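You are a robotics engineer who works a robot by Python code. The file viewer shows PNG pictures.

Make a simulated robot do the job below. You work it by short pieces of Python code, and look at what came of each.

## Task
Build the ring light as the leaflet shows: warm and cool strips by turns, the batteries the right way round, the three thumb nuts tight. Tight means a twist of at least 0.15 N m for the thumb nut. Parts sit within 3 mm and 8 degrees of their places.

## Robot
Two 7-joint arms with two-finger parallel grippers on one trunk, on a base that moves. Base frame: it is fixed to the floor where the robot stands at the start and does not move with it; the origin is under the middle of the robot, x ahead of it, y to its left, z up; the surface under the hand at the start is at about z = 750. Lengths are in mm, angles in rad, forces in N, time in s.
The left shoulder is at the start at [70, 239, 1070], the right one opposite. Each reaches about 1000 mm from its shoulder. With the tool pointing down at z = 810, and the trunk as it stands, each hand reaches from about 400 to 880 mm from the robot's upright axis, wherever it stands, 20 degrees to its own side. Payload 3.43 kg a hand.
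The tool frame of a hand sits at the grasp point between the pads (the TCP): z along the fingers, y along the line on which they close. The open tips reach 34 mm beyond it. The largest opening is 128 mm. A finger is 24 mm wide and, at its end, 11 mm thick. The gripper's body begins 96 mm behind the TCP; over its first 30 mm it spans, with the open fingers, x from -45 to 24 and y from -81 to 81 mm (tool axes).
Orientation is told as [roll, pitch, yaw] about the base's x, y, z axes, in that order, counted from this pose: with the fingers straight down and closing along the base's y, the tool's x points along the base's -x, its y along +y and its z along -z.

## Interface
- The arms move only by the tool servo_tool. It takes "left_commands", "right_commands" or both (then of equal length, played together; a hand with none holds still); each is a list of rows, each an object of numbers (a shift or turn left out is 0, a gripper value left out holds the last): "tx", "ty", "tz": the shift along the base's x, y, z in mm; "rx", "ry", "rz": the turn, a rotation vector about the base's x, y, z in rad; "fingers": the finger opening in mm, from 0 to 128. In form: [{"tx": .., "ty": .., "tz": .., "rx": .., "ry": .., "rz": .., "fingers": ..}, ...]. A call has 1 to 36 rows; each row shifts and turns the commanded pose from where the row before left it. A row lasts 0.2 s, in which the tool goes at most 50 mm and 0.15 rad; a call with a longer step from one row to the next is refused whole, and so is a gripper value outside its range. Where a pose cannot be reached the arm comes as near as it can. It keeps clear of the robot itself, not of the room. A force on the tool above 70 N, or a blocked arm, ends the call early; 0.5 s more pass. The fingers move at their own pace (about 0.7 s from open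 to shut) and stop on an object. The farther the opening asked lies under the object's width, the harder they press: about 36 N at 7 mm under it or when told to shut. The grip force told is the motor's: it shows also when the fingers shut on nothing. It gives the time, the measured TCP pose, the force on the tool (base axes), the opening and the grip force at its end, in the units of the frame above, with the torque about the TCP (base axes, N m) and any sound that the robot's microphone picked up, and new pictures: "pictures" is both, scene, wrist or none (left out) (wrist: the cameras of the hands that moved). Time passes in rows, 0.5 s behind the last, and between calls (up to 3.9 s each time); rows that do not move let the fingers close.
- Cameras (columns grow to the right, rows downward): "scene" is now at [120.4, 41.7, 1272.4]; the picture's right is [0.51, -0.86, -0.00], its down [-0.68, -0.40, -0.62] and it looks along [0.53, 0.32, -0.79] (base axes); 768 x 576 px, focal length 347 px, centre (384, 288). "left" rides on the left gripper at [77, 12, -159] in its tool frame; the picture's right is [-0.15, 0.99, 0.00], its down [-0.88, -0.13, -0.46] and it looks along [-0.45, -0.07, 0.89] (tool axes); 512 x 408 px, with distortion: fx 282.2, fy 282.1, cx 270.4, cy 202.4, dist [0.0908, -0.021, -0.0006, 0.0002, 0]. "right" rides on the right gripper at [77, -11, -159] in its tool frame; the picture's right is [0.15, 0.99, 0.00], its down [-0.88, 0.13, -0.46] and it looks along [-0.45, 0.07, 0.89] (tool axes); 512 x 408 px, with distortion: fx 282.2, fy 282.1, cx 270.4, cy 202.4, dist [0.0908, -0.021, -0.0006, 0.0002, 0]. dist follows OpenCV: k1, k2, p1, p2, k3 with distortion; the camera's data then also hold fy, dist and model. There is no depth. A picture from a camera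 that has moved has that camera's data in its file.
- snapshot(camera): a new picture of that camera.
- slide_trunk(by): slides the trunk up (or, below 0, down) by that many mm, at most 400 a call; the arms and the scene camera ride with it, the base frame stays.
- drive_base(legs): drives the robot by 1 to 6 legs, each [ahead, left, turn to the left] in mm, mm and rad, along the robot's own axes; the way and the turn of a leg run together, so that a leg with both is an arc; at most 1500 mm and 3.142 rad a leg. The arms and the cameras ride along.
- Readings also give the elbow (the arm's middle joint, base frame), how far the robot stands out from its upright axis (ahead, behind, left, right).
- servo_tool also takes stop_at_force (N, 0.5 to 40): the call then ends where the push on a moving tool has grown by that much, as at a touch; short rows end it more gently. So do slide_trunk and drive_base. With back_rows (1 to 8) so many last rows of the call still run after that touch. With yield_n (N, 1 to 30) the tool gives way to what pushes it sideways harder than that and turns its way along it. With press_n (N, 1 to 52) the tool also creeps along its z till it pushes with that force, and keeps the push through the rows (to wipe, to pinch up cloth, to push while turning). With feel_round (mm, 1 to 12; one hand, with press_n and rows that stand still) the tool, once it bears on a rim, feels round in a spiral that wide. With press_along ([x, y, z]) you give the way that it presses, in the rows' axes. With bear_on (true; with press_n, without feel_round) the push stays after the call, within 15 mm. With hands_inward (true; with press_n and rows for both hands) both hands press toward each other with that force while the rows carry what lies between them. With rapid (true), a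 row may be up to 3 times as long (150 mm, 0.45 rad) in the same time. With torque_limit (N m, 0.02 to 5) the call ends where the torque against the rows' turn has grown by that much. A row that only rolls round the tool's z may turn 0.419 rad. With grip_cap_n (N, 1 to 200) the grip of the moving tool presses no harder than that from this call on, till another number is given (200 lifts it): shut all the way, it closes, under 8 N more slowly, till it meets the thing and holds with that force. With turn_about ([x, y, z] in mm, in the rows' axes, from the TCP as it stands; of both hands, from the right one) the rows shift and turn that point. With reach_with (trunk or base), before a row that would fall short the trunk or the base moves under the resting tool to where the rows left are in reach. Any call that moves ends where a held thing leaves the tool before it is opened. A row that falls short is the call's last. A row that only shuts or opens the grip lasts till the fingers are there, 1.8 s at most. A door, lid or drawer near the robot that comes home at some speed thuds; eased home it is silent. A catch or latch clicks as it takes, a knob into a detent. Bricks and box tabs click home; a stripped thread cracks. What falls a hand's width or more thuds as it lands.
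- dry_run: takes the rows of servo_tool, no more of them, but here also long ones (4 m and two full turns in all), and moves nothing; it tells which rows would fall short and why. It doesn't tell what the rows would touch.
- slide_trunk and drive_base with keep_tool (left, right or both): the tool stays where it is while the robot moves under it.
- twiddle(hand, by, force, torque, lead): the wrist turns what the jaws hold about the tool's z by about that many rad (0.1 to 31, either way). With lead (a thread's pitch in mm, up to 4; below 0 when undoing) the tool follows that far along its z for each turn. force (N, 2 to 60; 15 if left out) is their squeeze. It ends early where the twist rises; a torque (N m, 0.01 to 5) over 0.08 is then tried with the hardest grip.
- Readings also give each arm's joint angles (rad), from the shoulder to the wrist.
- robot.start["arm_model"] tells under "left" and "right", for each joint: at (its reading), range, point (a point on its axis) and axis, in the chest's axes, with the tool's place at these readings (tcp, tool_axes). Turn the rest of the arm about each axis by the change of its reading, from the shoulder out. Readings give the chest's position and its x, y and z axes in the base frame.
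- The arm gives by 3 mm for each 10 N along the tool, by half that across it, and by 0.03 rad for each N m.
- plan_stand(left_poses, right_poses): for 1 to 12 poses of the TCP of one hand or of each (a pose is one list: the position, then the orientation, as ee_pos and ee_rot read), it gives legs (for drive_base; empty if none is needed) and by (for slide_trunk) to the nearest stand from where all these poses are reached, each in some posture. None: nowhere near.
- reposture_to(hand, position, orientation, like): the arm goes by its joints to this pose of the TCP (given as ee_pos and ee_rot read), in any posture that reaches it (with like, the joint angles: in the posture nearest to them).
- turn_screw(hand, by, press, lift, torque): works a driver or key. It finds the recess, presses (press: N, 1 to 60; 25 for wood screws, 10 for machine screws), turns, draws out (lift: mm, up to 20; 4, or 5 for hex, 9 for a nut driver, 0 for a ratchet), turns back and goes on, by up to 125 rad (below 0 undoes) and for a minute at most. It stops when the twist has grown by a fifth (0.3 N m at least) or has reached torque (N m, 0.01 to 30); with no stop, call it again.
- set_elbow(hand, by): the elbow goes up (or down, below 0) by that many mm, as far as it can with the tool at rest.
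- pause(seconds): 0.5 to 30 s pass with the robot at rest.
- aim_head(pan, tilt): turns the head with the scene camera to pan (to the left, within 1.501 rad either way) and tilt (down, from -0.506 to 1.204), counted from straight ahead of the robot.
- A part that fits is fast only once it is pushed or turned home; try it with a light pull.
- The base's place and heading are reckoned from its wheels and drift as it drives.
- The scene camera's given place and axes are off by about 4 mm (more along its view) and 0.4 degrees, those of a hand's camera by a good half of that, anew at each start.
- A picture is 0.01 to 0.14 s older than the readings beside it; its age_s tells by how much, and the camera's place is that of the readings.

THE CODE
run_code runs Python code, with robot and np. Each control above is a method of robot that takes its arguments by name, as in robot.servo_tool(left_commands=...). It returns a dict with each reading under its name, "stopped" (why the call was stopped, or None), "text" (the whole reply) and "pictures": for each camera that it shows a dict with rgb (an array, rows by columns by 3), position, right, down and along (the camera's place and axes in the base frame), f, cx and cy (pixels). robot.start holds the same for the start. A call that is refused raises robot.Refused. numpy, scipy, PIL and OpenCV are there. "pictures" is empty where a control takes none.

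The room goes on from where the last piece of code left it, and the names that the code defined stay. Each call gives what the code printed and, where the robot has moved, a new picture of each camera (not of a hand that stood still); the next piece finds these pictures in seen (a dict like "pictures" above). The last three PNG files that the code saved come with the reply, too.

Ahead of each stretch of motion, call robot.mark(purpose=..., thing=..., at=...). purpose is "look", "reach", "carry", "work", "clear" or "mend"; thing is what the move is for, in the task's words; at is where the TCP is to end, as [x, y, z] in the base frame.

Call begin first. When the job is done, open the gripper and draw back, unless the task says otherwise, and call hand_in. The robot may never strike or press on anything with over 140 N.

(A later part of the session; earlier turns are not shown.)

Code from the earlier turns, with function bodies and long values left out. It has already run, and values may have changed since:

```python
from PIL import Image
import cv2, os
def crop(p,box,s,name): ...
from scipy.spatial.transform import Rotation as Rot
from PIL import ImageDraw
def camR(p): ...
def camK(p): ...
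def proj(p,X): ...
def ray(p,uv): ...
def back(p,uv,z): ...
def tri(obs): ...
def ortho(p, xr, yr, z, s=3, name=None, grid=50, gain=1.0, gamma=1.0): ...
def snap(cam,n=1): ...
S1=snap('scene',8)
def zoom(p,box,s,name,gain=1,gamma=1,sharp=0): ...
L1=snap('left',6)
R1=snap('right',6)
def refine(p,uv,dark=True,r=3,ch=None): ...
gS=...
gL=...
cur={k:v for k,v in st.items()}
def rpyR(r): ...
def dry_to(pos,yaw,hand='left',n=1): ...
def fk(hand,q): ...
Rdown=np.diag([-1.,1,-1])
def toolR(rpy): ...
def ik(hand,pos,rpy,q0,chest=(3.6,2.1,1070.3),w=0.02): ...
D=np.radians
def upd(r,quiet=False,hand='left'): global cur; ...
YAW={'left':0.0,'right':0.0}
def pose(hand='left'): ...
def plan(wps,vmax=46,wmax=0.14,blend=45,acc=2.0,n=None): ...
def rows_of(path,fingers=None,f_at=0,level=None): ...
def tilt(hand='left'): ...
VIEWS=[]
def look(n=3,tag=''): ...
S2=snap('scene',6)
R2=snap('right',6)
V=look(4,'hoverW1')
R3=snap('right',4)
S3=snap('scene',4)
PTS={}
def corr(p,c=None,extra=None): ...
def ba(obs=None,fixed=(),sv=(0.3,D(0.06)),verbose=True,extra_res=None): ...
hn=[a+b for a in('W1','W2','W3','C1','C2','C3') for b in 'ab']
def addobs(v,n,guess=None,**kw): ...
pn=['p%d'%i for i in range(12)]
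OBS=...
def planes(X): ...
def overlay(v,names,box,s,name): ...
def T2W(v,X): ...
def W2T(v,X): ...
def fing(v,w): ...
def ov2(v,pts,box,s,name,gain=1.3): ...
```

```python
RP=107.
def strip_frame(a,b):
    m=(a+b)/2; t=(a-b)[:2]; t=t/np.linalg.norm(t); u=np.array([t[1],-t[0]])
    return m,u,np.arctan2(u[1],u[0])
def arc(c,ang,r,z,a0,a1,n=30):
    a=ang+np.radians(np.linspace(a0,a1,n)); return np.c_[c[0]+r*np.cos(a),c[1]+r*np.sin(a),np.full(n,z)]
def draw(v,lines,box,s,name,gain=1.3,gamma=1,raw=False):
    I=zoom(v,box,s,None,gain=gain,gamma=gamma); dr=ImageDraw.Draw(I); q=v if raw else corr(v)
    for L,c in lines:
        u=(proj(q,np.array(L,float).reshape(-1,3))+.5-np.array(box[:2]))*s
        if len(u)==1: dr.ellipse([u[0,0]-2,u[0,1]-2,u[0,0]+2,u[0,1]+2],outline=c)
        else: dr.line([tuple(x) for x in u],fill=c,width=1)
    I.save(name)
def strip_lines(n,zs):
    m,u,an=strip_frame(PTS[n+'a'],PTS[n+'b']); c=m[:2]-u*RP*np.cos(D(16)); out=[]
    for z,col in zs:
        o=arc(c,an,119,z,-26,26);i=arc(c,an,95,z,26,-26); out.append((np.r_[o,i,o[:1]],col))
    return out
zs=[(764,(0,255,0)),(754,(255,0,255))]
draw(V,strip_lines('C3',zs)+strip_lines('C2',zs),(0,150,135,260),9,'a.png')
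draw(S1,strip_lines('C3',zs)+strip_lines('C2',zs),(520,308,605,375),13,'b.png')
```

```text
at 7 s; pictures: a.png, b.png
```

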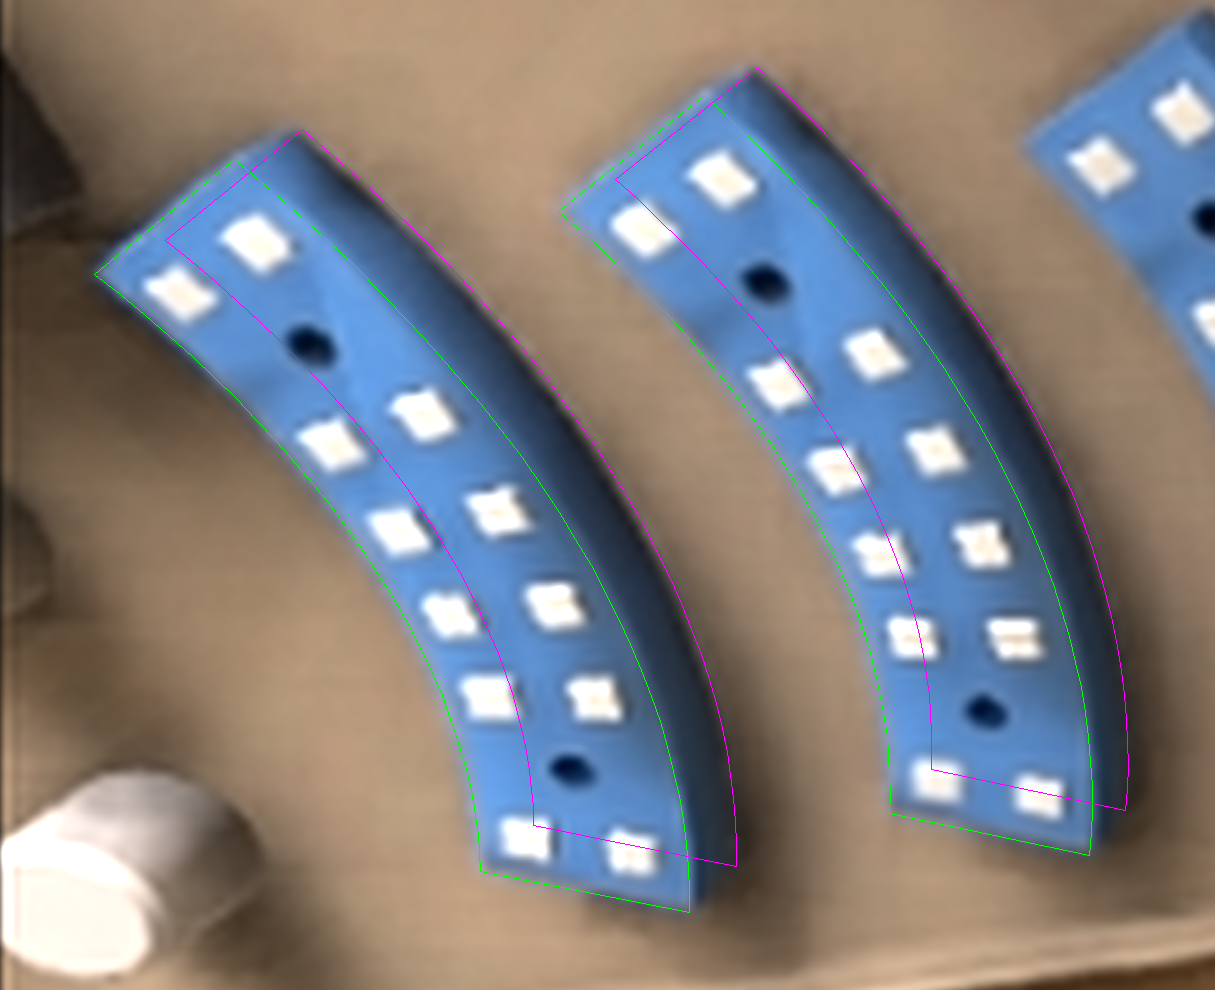

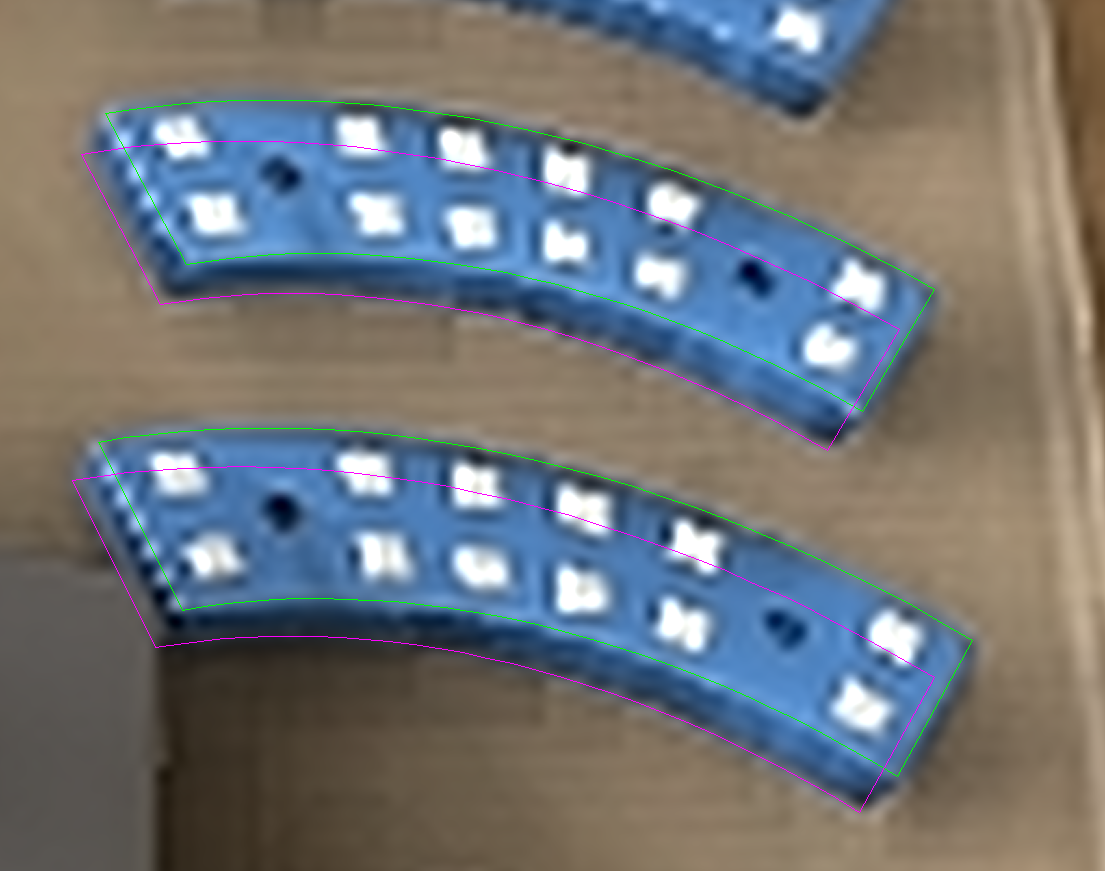

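```python
CT=np.array([76.8,11.6,-159.3])
RCT=np.array([[-0.1468,0.9892,0],[-0.8805,-0.1307,-0.4556],[-0.4507,-0.0669,0.8902]])
u_,_,vt_=np.linalg.svd(RCT);RCT=u_@vt_
SAMP=[]
def tool_of(p):
    R=camR(p);u,_,vt=np.linalg.svd(R);R=u@vt
    Rt=R.T@RCT; return p['position']-Rt@CT, Rot.from_matrix(Rt@Rdown).as_euler('xyz')
def look(n=3,tag=''):
    p=snap('left',n); p['cam']='left'; p['tcp'],p['rpy']=tool_of(p); p['tag']=tag; p['w']=cur['left_grip_width']
    p['rd']=(np.array(cur['left_ee_pos']),np.array(cur['left_ee_rot']))
    VIEWS.append(p); global LV; LV=p
    print('  cam-tcp',p['tcp'].round(2),np.degrees(p['rpy']).round(2))
    return p
for v in (L1,V):
    v['rd']=(v['tcp'],v['rpy']); v['tcp'],v['rpy']=tool_of(v)
LV=V
def here():
    y=LV['rpy'][2]; y+=2*np.pi*round((YAW['left']-y)/(2*np.pi)); return np.r_[LV['tcp'],y]
def tiltv():
    z=rpyR(LV['rpy']).apply([0,0,1.]); return np.cross(z,[0,0,1.])[:2]
def go(wps,fingers=None,f_at=0,level=True,n=3,tag='',pl={},pre=[],post=[],dry=False,**kw):
    path=plan([here()]+[np.array(w,float) for w in wps],**pl)
    rows=pre+rows_of(path,fingers,f_at,tiltv() if level else None)+post
    if dry:
        print(len(rows),robot.dry_run(left_commands=rows)['text']); return
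    r=robot.servo_tool(left_commands=rows,**kw); YAW['left']=path[-1][3]; upd(r)
    look(n,tag); print('  err',(here()-path[-1])[:3].round(2),np.degrees(here()[3]-path[-1][3]).round(2),'rows',len(rows))
    return r
def strip_grasp(n):
    m,u,an=strip_frame(PTS[n+'a'],PTS[n+'b']); return m[:2]+u*3.8,an
g,an=strip_grasp('W1');print(g,np.degrees(an))
robot.mark(purpose='reach',thing='warm strip',at=[g[0],g[1],790])
go([[*g,835,an-np.pi/2],[*g,812,an-np.pi/2]],fingers=40,tag='preW1')
draw(LV,strip_lines('W1',zs)+strip_lines('W2',zs),(120,90,400,280),4.5,'a.png',gain=1.1)
```

```text
[7.49392440e+02 4.39891492e-01] 15.650301090755672
t 9.1 stop None | pos [ 7.494e+02 -2.000e-01  8.104e+02] rot [ -0.11  -0.11 -74.54] F [0.3, -0.2, 0.1] M [-0.02, 0.02, -0.01] w 39.6 g 0.0 q [ 1.27 -0.   -1.41  0.75  1.25 -1.45 -0.55]
    left joints allow a turn about the tool's z of: [2.443, -3.665]
  cam-tcp [750.19  -1.34 810.26] [-3.000e-02  3.000e-02 -7.454e+01]
  err [ 0.8  -1.78 -1.74] -0.19 rows 5
at 9 s; pictures: scene, left, a.png
```

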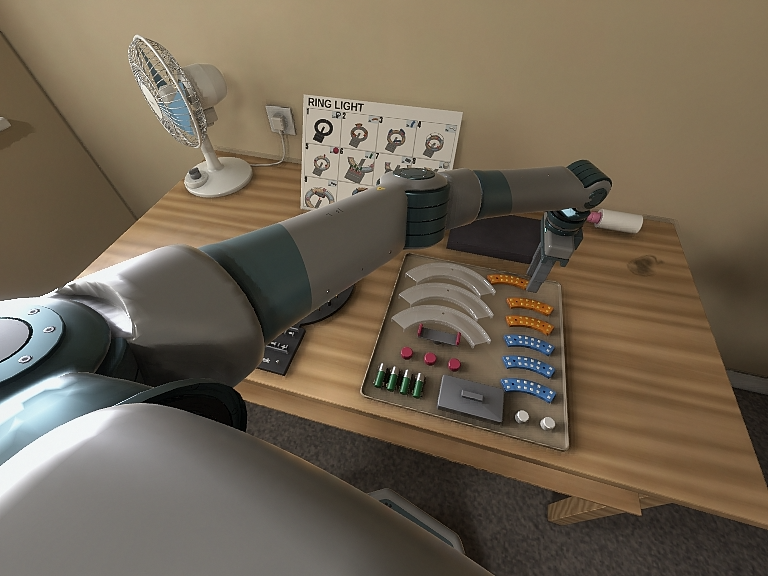

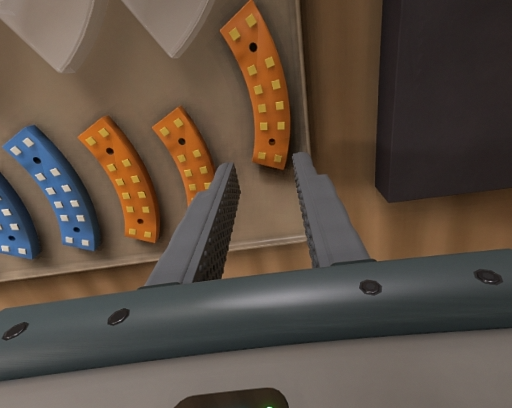

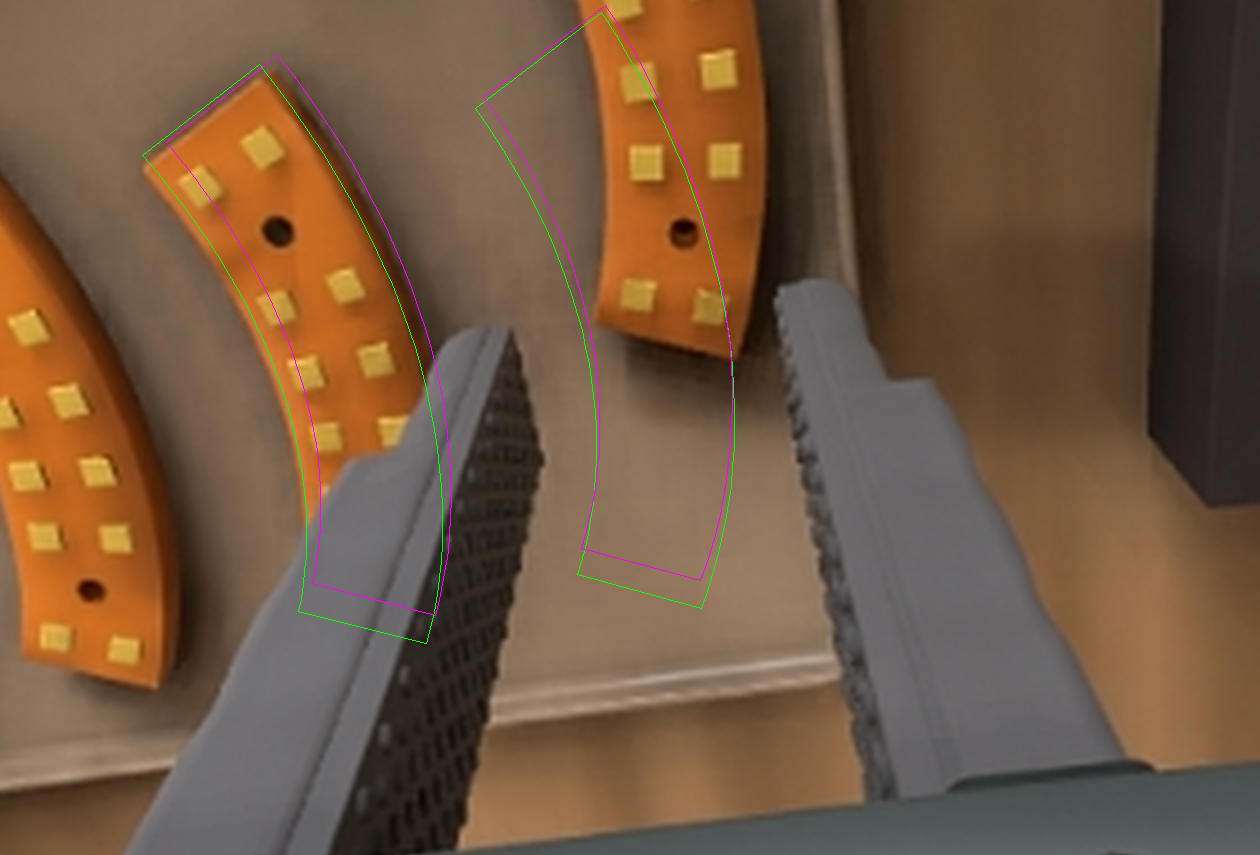

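```python
np.set_printoptions(suppress=True,linewidth=160)
S4=snap('scene',4);S4['cam']='scene';R4=snap('right',4);R4['cam']='right'
V2=look(4,'preW1b')
print(cur['chest position'],cur['robot x, y, heading'],S4['position'],S3['position'])
zoom(S4,(460,240,600,340),9,'a.png');zoom(S3,(460,240,600,340),9,'b.png');zoom(V2,(130,0,370,200),5,'c.png')
```

```text
cam-tcp [750.19  -1.34 810.26] [ -0.03   0.03 -74.54]
[4.4, -2.8, 1221.0] [-0.9, -1.6, -0.002] [ 121.3   36.4 1423.8] [ 121.2   36.9 1423.8]
at 9 s; pictures: a.png, b.png, c.png
```

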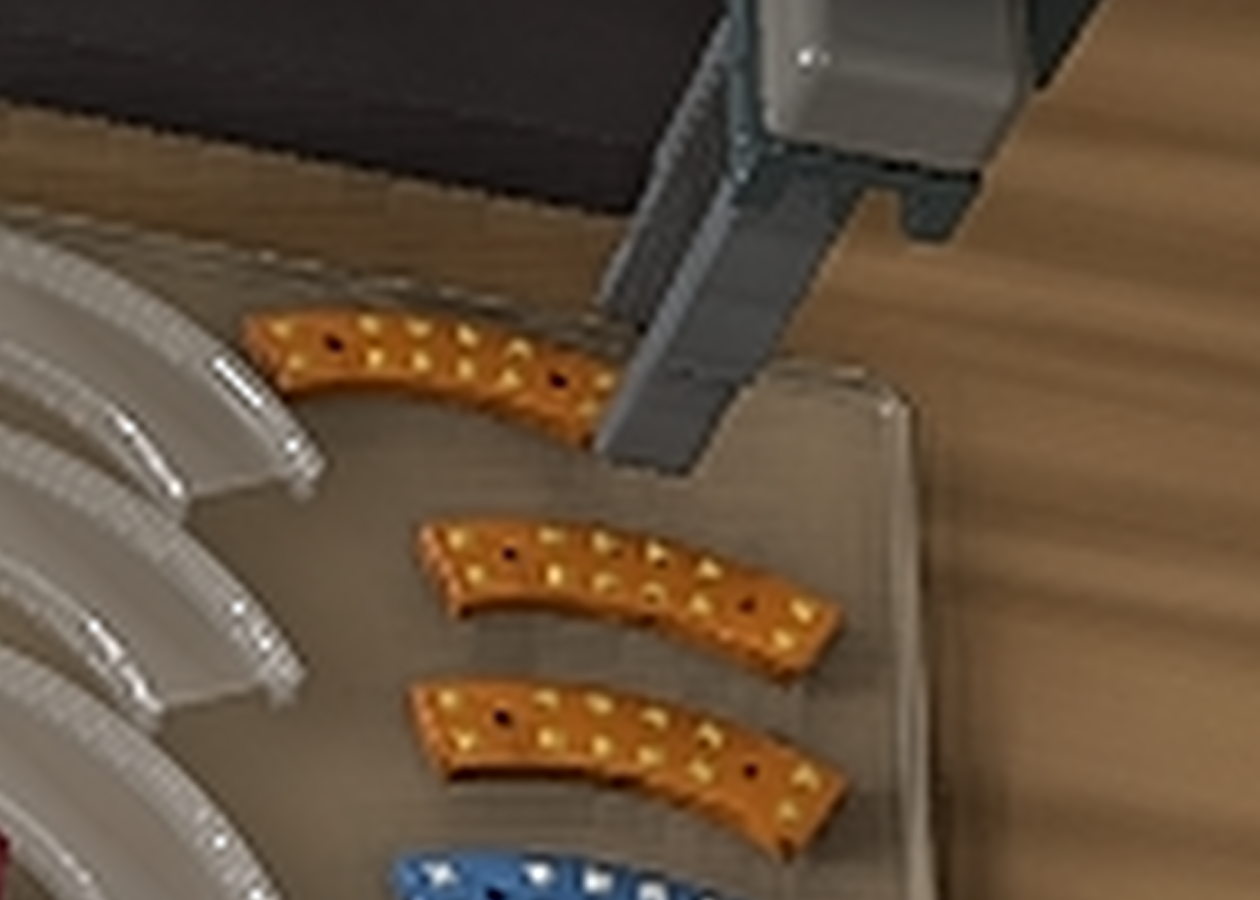

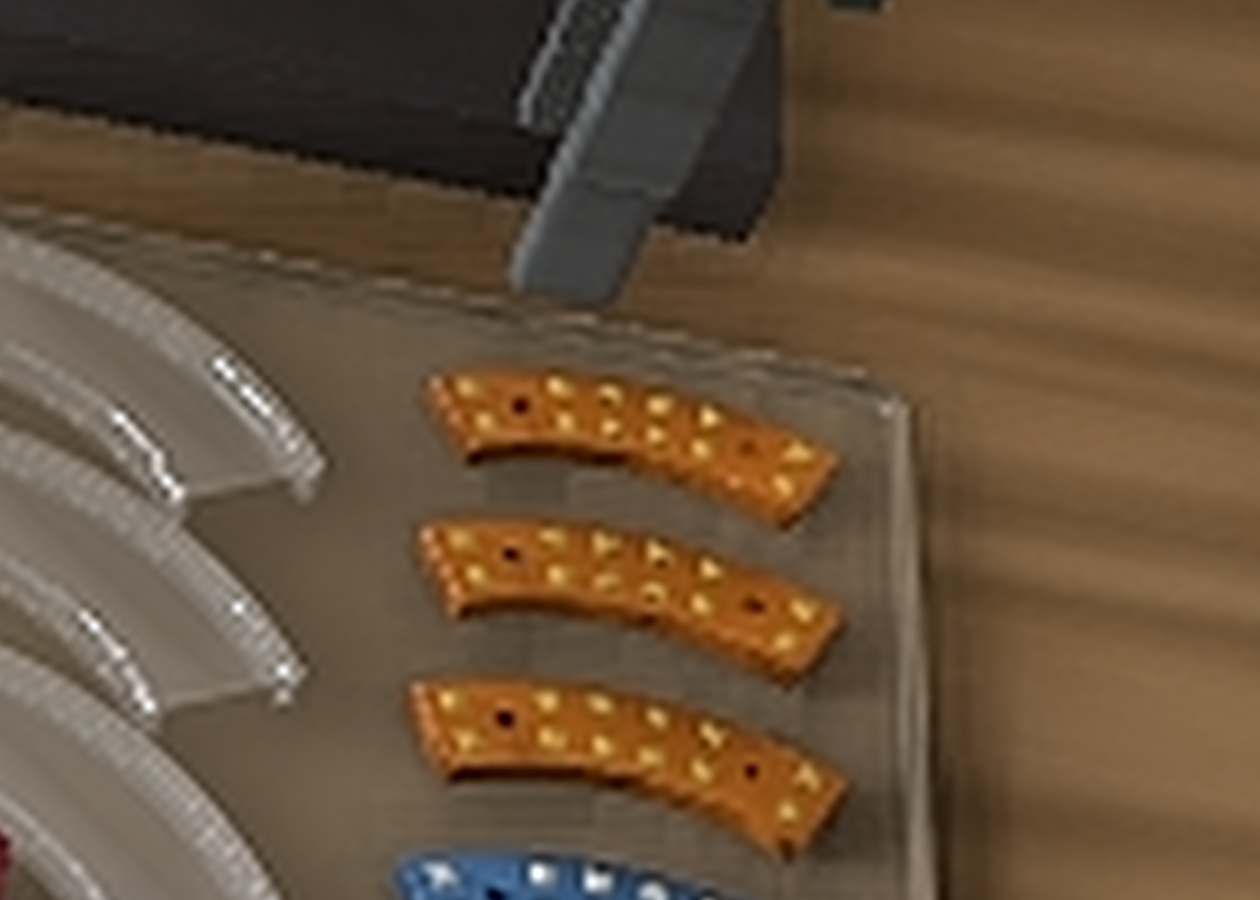

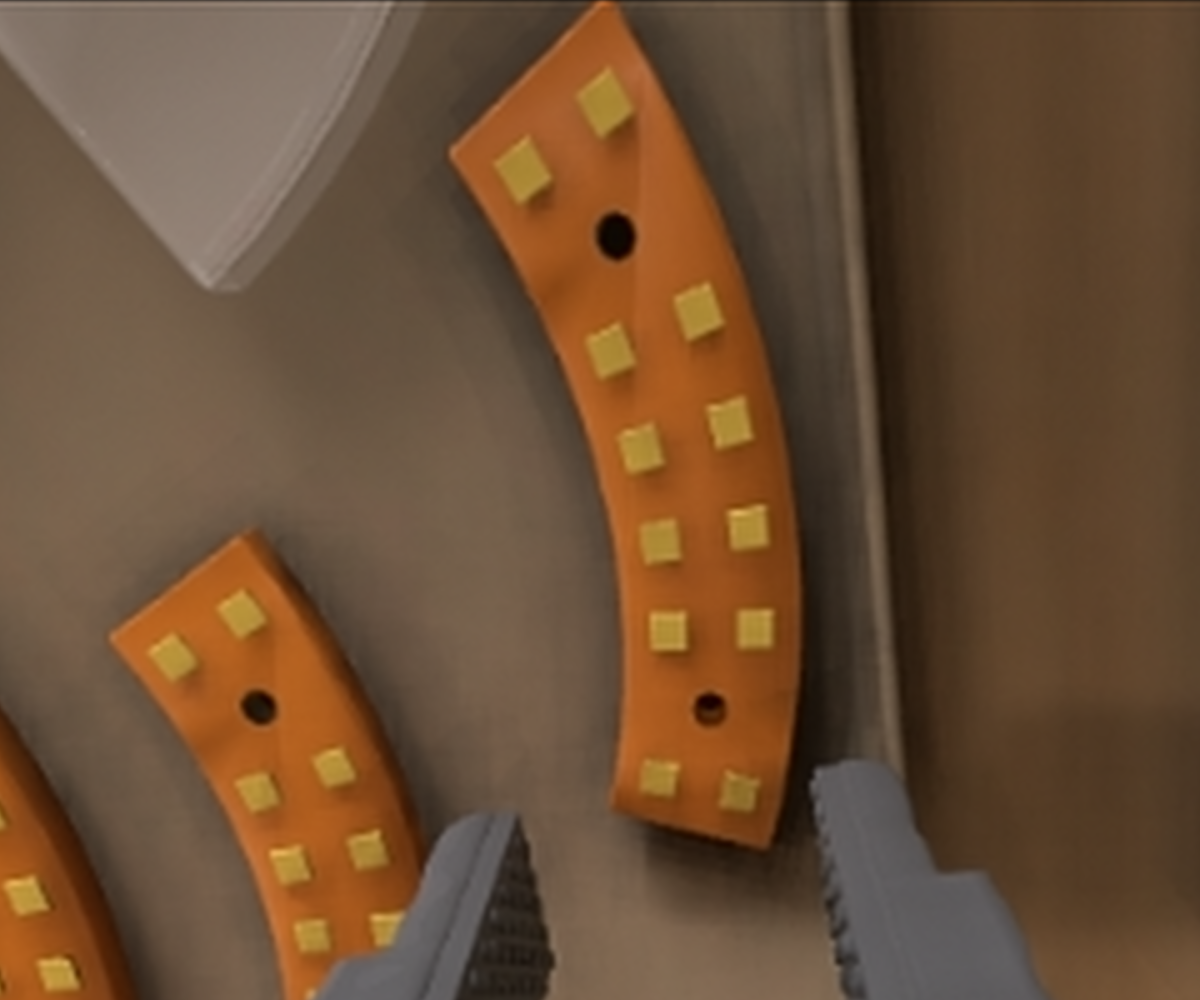

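```python
for n in ['W2a','W3a','W3b','C1a','C1b','C2b']:
    print(n,addobs(V2,n,r=5))
for n,u,us in(('W1a2',(616,235),(335,343)),('W1b2',(710,708),(559,381))):
    uu=refine(V2,(np.array(u)+.5)/5-.5+[130,0],r=6); u2=refine(S4,(np.array(us)+.5)/9-.5+[460,240],r=2)
    print(n,tri([(corr(V2),uu),(corr(S4),u2)]),back(corr(V2),uu,764))
    PTS[n]=back(corr(V2),uu,764); OBS+=[(V2,n,uu),(S4,n,u2)]
for n in hn[2:]: addobs(S4,n,r=2)
s=ba(extra_res=planes)
for n in hn+['W1a2','W1b2']+pn[:3]: print(n,PTS[n].round(1))
print(np.linalg.norm(PTS['W1a2']-PTS['W1b2']))
ortho(corr(V2),(660,820),(-50,130),PTS['W2a'][2],6,'a.png',grid=20)
```

```text
W2a [0.02929657 2.95261038]
W3a [0.29557157 3.05447984]
W3b [0.03149533 2.24232119]
C1a [0.22638586 2.88346707]
C1b [-0.01868076  2.34035641]
C2b [-0.10399467  2.28418409]
W1a2 (array([732.92371172,  77.15976668, 764.49465627]), [array([ 0.1, -1.8]), array([0.4, 0.1])]) [732.94959336  76.21401871 764.        ]
W1b2 (array([751.46828503,  21.07892255, 765.03041674]), [array([-0.1, -1. ]), array([0.3, 0. ])]) [751.68655704  20.11036979 764.        ]
scene [2.13 3.72 0.86] [-0.032  0.123  0.048]
left [2.3  0.2  3.64] [-0.142  0.129  0.094]
right [ 0.54  1.98 -3.86] [0.12  0.154 0.132]
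right  12 rms 0.08 max 0.23 [-0.3 -0.1  0.3  0.2 -0.1 -0.3]
left hoverW1 11 rms 0.1 max 0.33 [-0.2  1.7  0.3 -1.7  0.  -1.3]
scene  24 rms 0.18 max 0.48 [-0.   0.2  0.1  0.3 -0.1  0.4]
left start 12 rms 0.09 max 0.2 [ 0.2 -0.1  0.1  0.3 -0.   1. ]
scene  24 rms 0.26 max 1.37 [-0.1 -0.  -0.2 -0.  -0.1 -0.3]
right  15 rms 0.11 max 0.35 [ 0.   0.1 -0.2 -0.1 -0.4 -0.4]
scene  12 rms 0.11 max 0.28 [ 0.2 -0.   0.1 -0.3  0.1 -0.1]
right  8 rms 0.09 max 0.2 [ 0.4  0.2 -0.3  0.   0.7  0.9]
left preW1b 8 rms 0.07 max 0.17 [ 0.1 -1.4 -0.2  1.1  0.1  0.3]
scene  12 rms 0.12 max 0.4 [ 0.  -0.   0.   0.   0.1  0.1]
W1a [737.5  27.1 764.3]
W1b [753.4 -29.8 764.5]
W2a [687.4  13.2 764.4]
W2b [703.1 -43.9 764.5]
W3a [637.   -0.6 764.3]
W3b [652.8 -57.7 764.4]
C1a [586.9 -14.4 764.4]
C1b [602.7 -71.4 764.4]
C2a [536.7 -28.3 764.4]
C2b [552.5 -85.3 764.4]
C3a [486.7 -41.9 764.3]
C3b [502.4 -99.1 764.4]
W1a2 [732.7  77.2 764.9]
W1b2 [751.3  21.3 764.7]
p0 [591.1 491.  772.6]
p1 [577.5 541.  772.6]
p2 [535.6 582.8 772.6]
58.92954800969662
at 9 s; pictures: a.png
```

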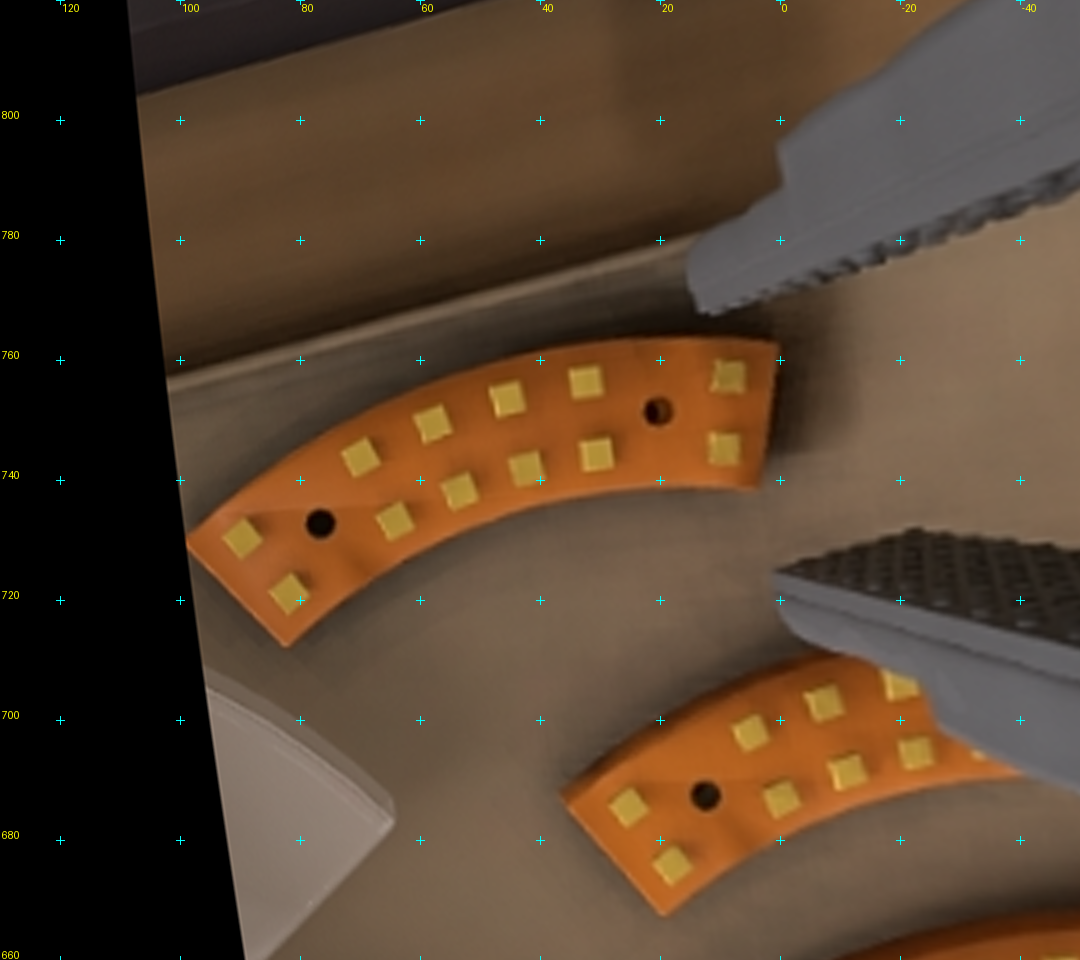

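```python
A0=D(15.55);U=np.array([np.cos(A0),np.sin(A0),0]);Vv=np.array([-np.sin(A0),np.cos(A0),0])
import matplotlib; matplotlib.use('Agg'); import matplotlib.pyplot as plt
def profile(v,P0,dirn,ts,along,half=8):
    q=corr(v);g=v['rgbf'].mean(2).astype(np.float32)
    X=P0+ts[:,None,None]*dirn+np.linspace(-half,half,21)[None,:,None]*along
    u=proj(q,X).astype(np.float32); return cv2.remap(g,u[...,0],u[...,1],cv2.INTER_CUBIC).mean(1)
fig,ax=plt.subplots(2,1,figsize=(12,9))
ts=np.linspace(-25,25,200)
for v,nm in((V,'V'),(V2,'V2'),(S1,'S1'),(S3,'S3'),(R1,'R1'),(R2,'R2')):
    P0=np.array([760,85,764.]); ax[0].plot(ts,profile(v,P0,U,ts,Vv),label=nm+' slope %.2f'%(((P0-v['position'])@U)/(v['position'][2]-764)))
for v,nm in((V,'V'),(V2,'V2'),(S1,'S1'),(R3,'R3'),(R1,'R1'),(R2,'R2')):
    P0=np.array([610,-112,764.]); ax[1].plot(ts,profile(v,P0,-Vv,ts,U),label=nm+' slope %.2f'%(((P0-v['position'])@-Vv)/(v['position'][2]-764)))
for a in ax: a.legend();a.grid()
plt.savefig('a.png');plt.close()
zoom(S1,(570,385,630,435),16,'b.png');zoom(V2,(230,200,330,270),10,'c.png')
```

```text
Traceback (most recent call last):
  File "code17", line 3, in <module>
    import matplotlib; matplotlib.use('Agg'); import matplotlib.pyplot as plt
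    ^^^^^^^^^^^^^^^^^
ModuleNotFoundError: No module named 'matplotlib'
at 9 s; pictures: none, as the robot has not moved
```

```python
def band(v,P0,dirn,along,T=25,s=22,half=3):
    q=corr(v); ts=np.linspace(-T,T,int(2*T*s)); hs=np.linspace(-half,half,int(2*half*s))
    X=P0+ts[None,:,None]*dirn+hs[:,None,None]*along
    u=proj(q,X).astype(np.float32); im=cv2.remap(v['rgbf'],u[...,0],u[...,1],cv2.INTER_CUBIC)
    im=np.repeat(im.mean(0,keepdims=True),100,0)
    I=Image.fromarray(np.clip(im*1.5,0,255).astype(np.uint8));dr=ImageDraw.Draw(I)
    for t in range(-T,T+1):
        dr.line([(t+T)*s,0,(t+T)*s,12 if t%5==0 else 5],fill=(0,255,255))
        if t%5==0: dr.text(((t+T)*s+2,12),str(t),fill=(0,255,255))
    dr.text((5,80),'slope %.2f'%(((P0-q['position'])@dirn)/(q['position'][2]-P0[2])),fill=(255,255,0))
    return np.array(I)
Image.fromarray(np.vstack([band(v,np.array([760,85,764.]),U,Vv) for v in(V,V2,S1,S3,R1,R2)])).save('a.png')
Image.fromarray(np.vstack([band(v,np.array([610,-112,764.]),-Vv,U) for v in(V,V2,S1,R3,R1,R2)])).save('b.png')
zoom(S1,(570,385,630,435),16,'c.png')
```

```text
at 9 s; pictures: a.png, b.png, c.png
```

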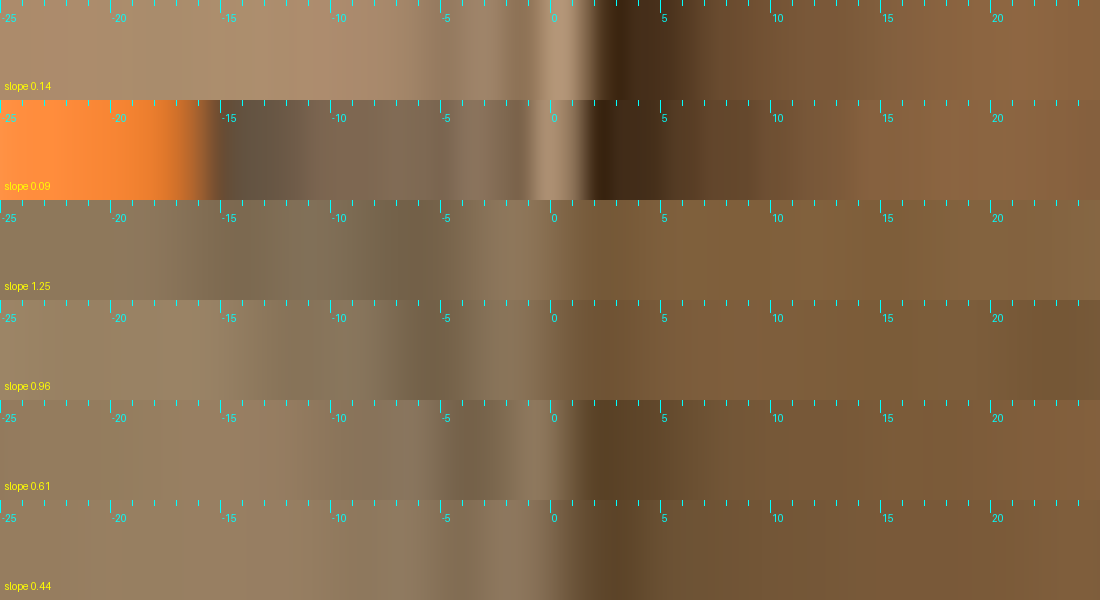

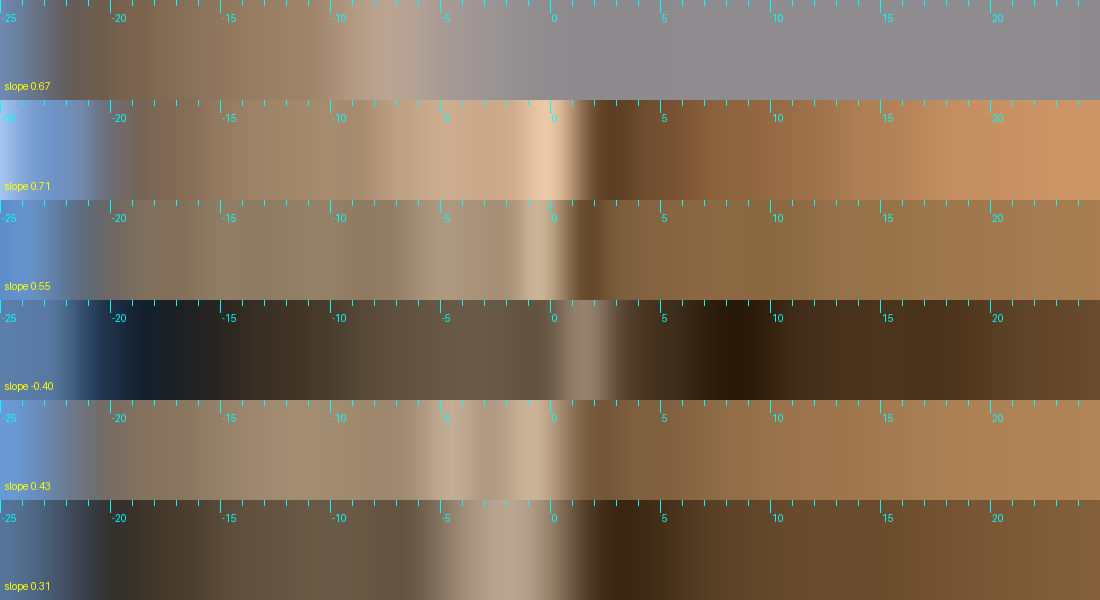

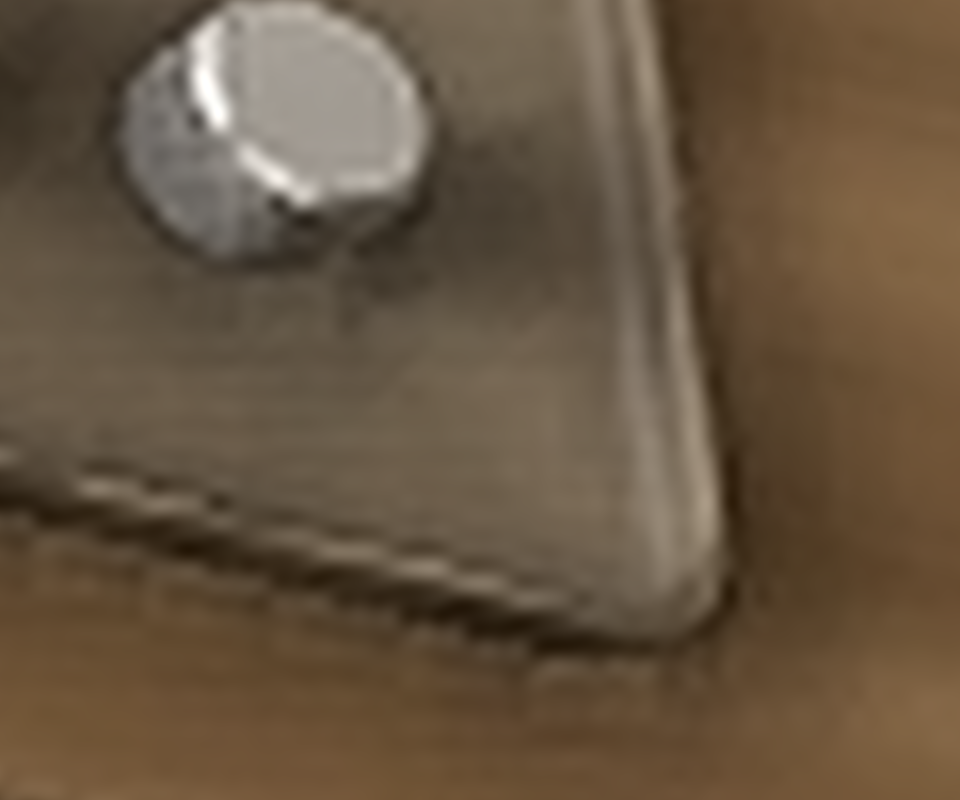

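```python
PTS['W1a_old'],PTS['W1b_old']=PTS['W1a'],PTS['W1b']
m,u,an=strip_frame(PTS['W1a2'],PTS['W1b2']); g=m[:2]+u*3.0
robot.mark(purpose='mend',thing='warm strip',at=[g[0]-9,g[1]-3,799])
go([[g[0],g[1]-10,811,an-np.pi/2],[*g,804,an-np.pi/2]],fingers=4,pl=dict(vmax=25),tag='aboveW1')
r=upd(robot.servo_tool(left_commands=[dict(tz=-2.)]*5,stop_at_force=2.5)); look(2,'touchW1')
```

```text
t 10.5 stop None | pos [742.1  51.4 805.2] rot [ -0.29   0.06 -71.22] F [-0.8, 0.2, -0.4] M [-0.01, 0.01, 0.01] w 3.2 g 0.0 q [ 1.24  0.13 -1.4   0.9   1.24 -1.47 -0.48]
    left joints allow a turn about the tool's z of: [2.443, -4.014]
  cam-tcp [743.38  50.63 803.18] [ -0.28   0.14 -71.37]
  err [-1.47  0.43 -0.82] 0.23 rows 5
t 12.4 stop stopped in row 5 (left hand): the force on the tool changed by as much as was asked; the commanded pose now lies on the row's line, as far along as the tool got | pos [743.6  52.4 797.3] rot [ -0.29   0.17 -71.22] F [0.3, 1.4, 1.3] M [0.01, -0.02, 0.02] w 3.2 g 0.2 q [ 1.25  0.12 -1.43  0.89  1.26 -1.45 -0.48]
    left joints allow a turn about the tool's z of: [2.443, -3.665] | stopped in row 5 (left hand): the force on the tool changed by as much as was asked; the commanded pose now lies on the row's line, as far along as the tool got
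  cam-tcp [744.22  51.24 796.5 ] [ -0.22   0.19 -71.27]
at 12 s; pictures: scene, left
```

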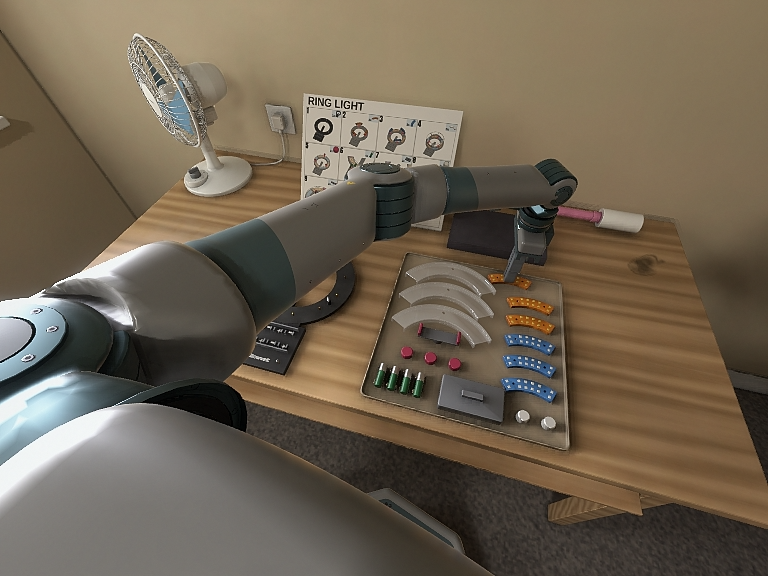

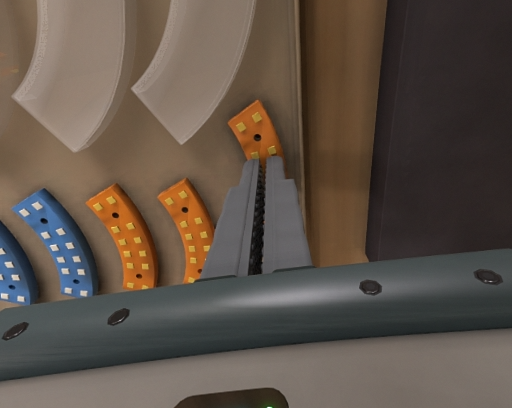

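```python
dv=(-10*U-3*Vv)/4
rows=[dict(tx=0.)]+[dict(tx=float(dv[0]),ty=float(dv[1]))]*4
upd(robot.servo_tool(left_commands=rows,press_n=4))
upd(robot.servo_tool(left_commands=[dict(tz=5.),dict(tz=3.,fingers=38),dict(tz=0.)]))
look(3,'preW1c')
ortho(corr(LV),(660,820),(-50,130),764.4,6,'a.png',grid=20)
```

```text
t 13.7 stop None | pos [736.   46.8 797.5] rot [  0.     0.   -71.33] F [3.2, 1.4, 5.2] M [0.04, -0.17, -0.04] w 3.6 g 1.5 q [ 1.24  0.14 -1.43  0.94  1.25 -1.45 -0.44]
    left joints allow a turn about the tool's z of: [2.443, -4.014]
t 14.5 stop None | pos [733.8  45.2 802.6] rot [  0.     0.11 -71.33] F [0.9, 0.9, -0.1] M [0.02, -0.02, -0.01] w 37.8 g 0.2 q [ 1.25  0.14 -1.43  0.96  1.25 -1.46 -0.43]
    left joints allow a turn about the tool's z of: [2.443, -4.014]
  cam-tcp [734.37  45.37 802.47] [ -0.07   0.03 -71.27]
at 15 s; pictures: scene, left, a.png
```

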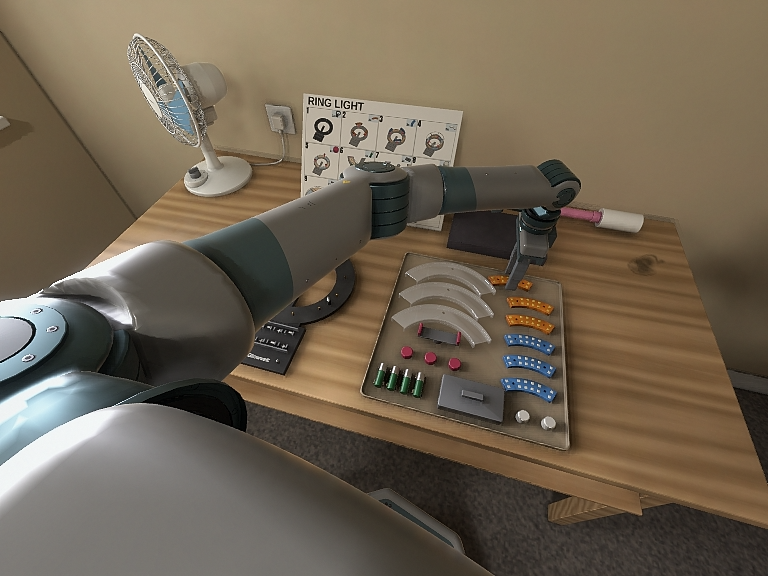

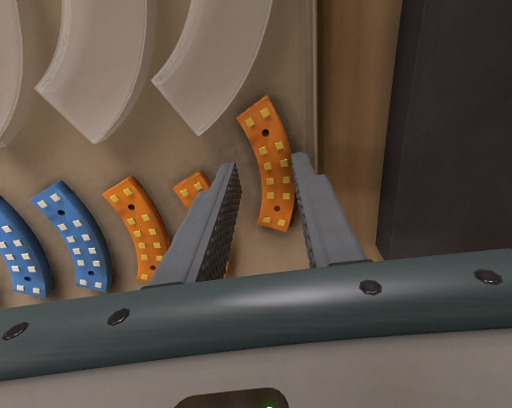

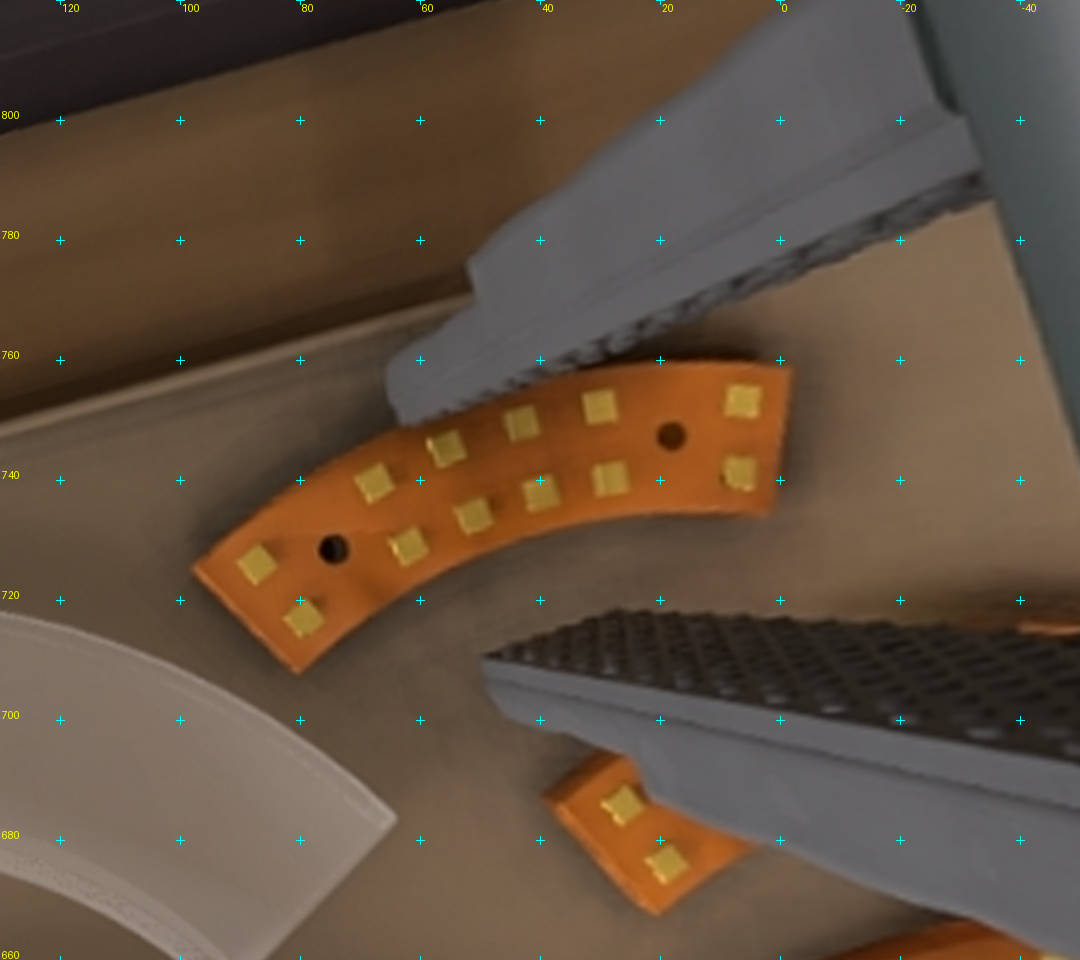

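```python
ZG=789.3
an=D(18.4);u=np.array([np.cos(an),np.sin(an)]);tt=np.array([-u[1],u[0]])
h=here(); c=np.array([640.4,13.8]); tgt=c+u*101.6
print(tgt-h[:2])
robot.mark(purpose='reach',thing='warm strip',at=[*tgt,ZG])
dxy=tgt-h[:2]
rows=[dict(tx=float(dxy[0]),ty=float(dxy[1]),tz=-1.)]+[dict(tz=-(h[2]-ZG-1)/4)]*4
r=upd(robot.servo_tool(left_commands=rows,stop_at_force=3)); look(2,'downW1')
if r['stopped'] is None:
    upd(robot.servo_tool(left_commands=[dict(fingers=0)],grip_cap_n=25)); look(3,'gripW1')
```

```text
[2.43390661 0.49899336]
t 16.0 stop None | pos [735.9  47.1 789.2] rot [ -0.11   0.11 -71.33] F [0.0, -0.3, -0.3] M [0.02, 0.01, 0.01] w 37.8 g 0.0 q [ 1.24  0.13 -1.43  0.92  1.25 -1.44 -0.46]
    left joints allow a turn about the tool's z of: [2.443, -4.014]
  cam-tcp [737.52  44.94 790.97] [ -0.11   0.12 -71.31]
t 16.9 stop None | pos [735.9  47.6 789.2] rot [  0.06  -0.17 -71.28] F [-0.1, 0.3, 0.9] M [0.05, 0.0, -0.01] w 25.2 g 22.9 q [ 1.23  0.13 -1.43  0.92  1.24 -1.44 -0.46]
    left joints allow a turn about the tool's z of: [2.443, -4.014]
  cam-tcp [738.11  47.02 789.26] [ -0.03  -0.11 -71.25]
at 17 s; pictures: scene, left
```

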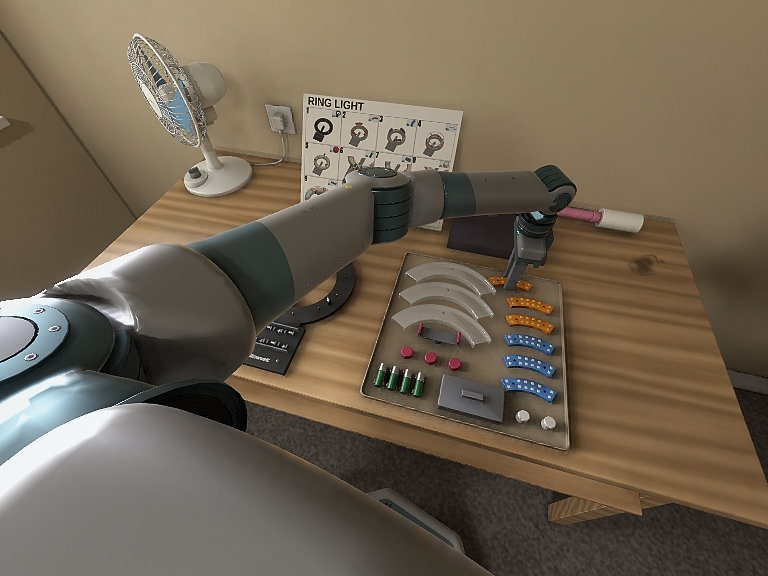

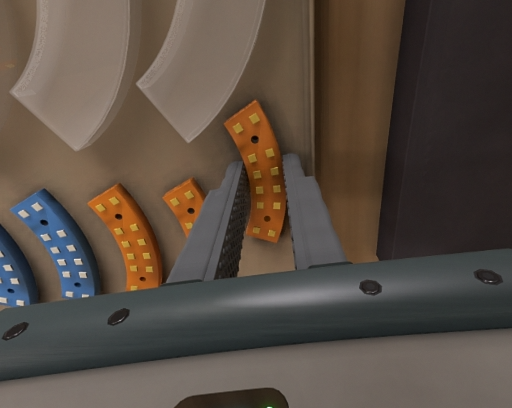

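```python
def set_from_reading(p):
    pos,rpy=p['rd']; Rt=toolR(rpy)
    p['given']=p.get('given',(p['position'].copy(),camR(p).copy()))
    p['tcp'],p['rpy']=np.array(pos,float),np.array(rpy,float)
    p['position']=p['tcp']+Rt@CT; p['right'],p['down'],p['along']=RCT@Rt.T
dd_=[]
for v in VIEWS:
    if 'rd' in v: dd_.append(np.r_[(v['tcp']-v['rd'][0])@toolR(v['rpy']),np.degrees(v['rpy']-v['rd'][1])])
print(np.array(dd_).round(2))
def look(n=3,tag=''):
    global LV
    p=snap('left',n); p['cam']='left'; p['tag']=tag; p['w']=cur['left_grip_width']
    p['rd']=(np.array(cur['left_ee_pos']),np.array(cur['left_ee_rot'])); p['ctcp']=tool_of(p); set_from_reading(p)
    VIEWS.append(p); LV=p; return p
for v in VIEWS:
    if 'rd' in v: v['ctcp']=(v['tcp'],v['rpy']); set_from_reading(v)
GW1=LV
m,u,an=strip_frame(PTS['p2'],PTS['p1']); g=m[:2]+u*3.8; print(g,np.degrees(an))
h=here()
robot.mark(purpose='carry',thing='warm strip',at=[g[0],g[1],801])
go([[h[0],h[1],865,h[3]],[*g,865,an-np.pi/2],[*g,835,an-np.pi/2]],tag='hov30',n=4)
zoom(LV,(0,0,512,320),2.7,'a.png',gain=1.3)
```

```text
[[-1.06 -0.72 -0.37  0.13 -0.1   0.09]
 [-0.29  0.26  0.13  0.04  0.06 -0.04]
 [-1.32  0.46  0.14  0.08  0.15  0.01]
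 [-1.32  0.46  0.14  0.08  0.15  0.01]
 [-1.14  0.97  2.02  0.    0.08 -0.15]
 [-1.3   0.21  0.8   0.06  0.02 -0.05]
 [-0.02  0.6   0.13 -0.07 -0.08  0.06]
 [-2.56  0.83 -1.78 -0.    0.    0.02]
 [-1.26  1.91 -0.06 -0.09  0.06  0.02]]
[559.2148924 564.5693009] 45.10491431799667
t 21.3 stop None | pos [562.  565.8 834.6] rot [  0.06   0.11 -45.03] F [0.1, -0.1, 0.4] M [0.0, 0.01, 0.03] w 25.2 g 24.1 q [ 1.09  1.21 -1.3   1.51  1.41 -1.37 -0.5 ]
    left joints allow a turn about the tool's z of: [2.443, -3.491]
  err [ 2.79  1.23 -0.4 ] -0.14 rows 16
at 21 s; pictures: scene, left, a.png
```

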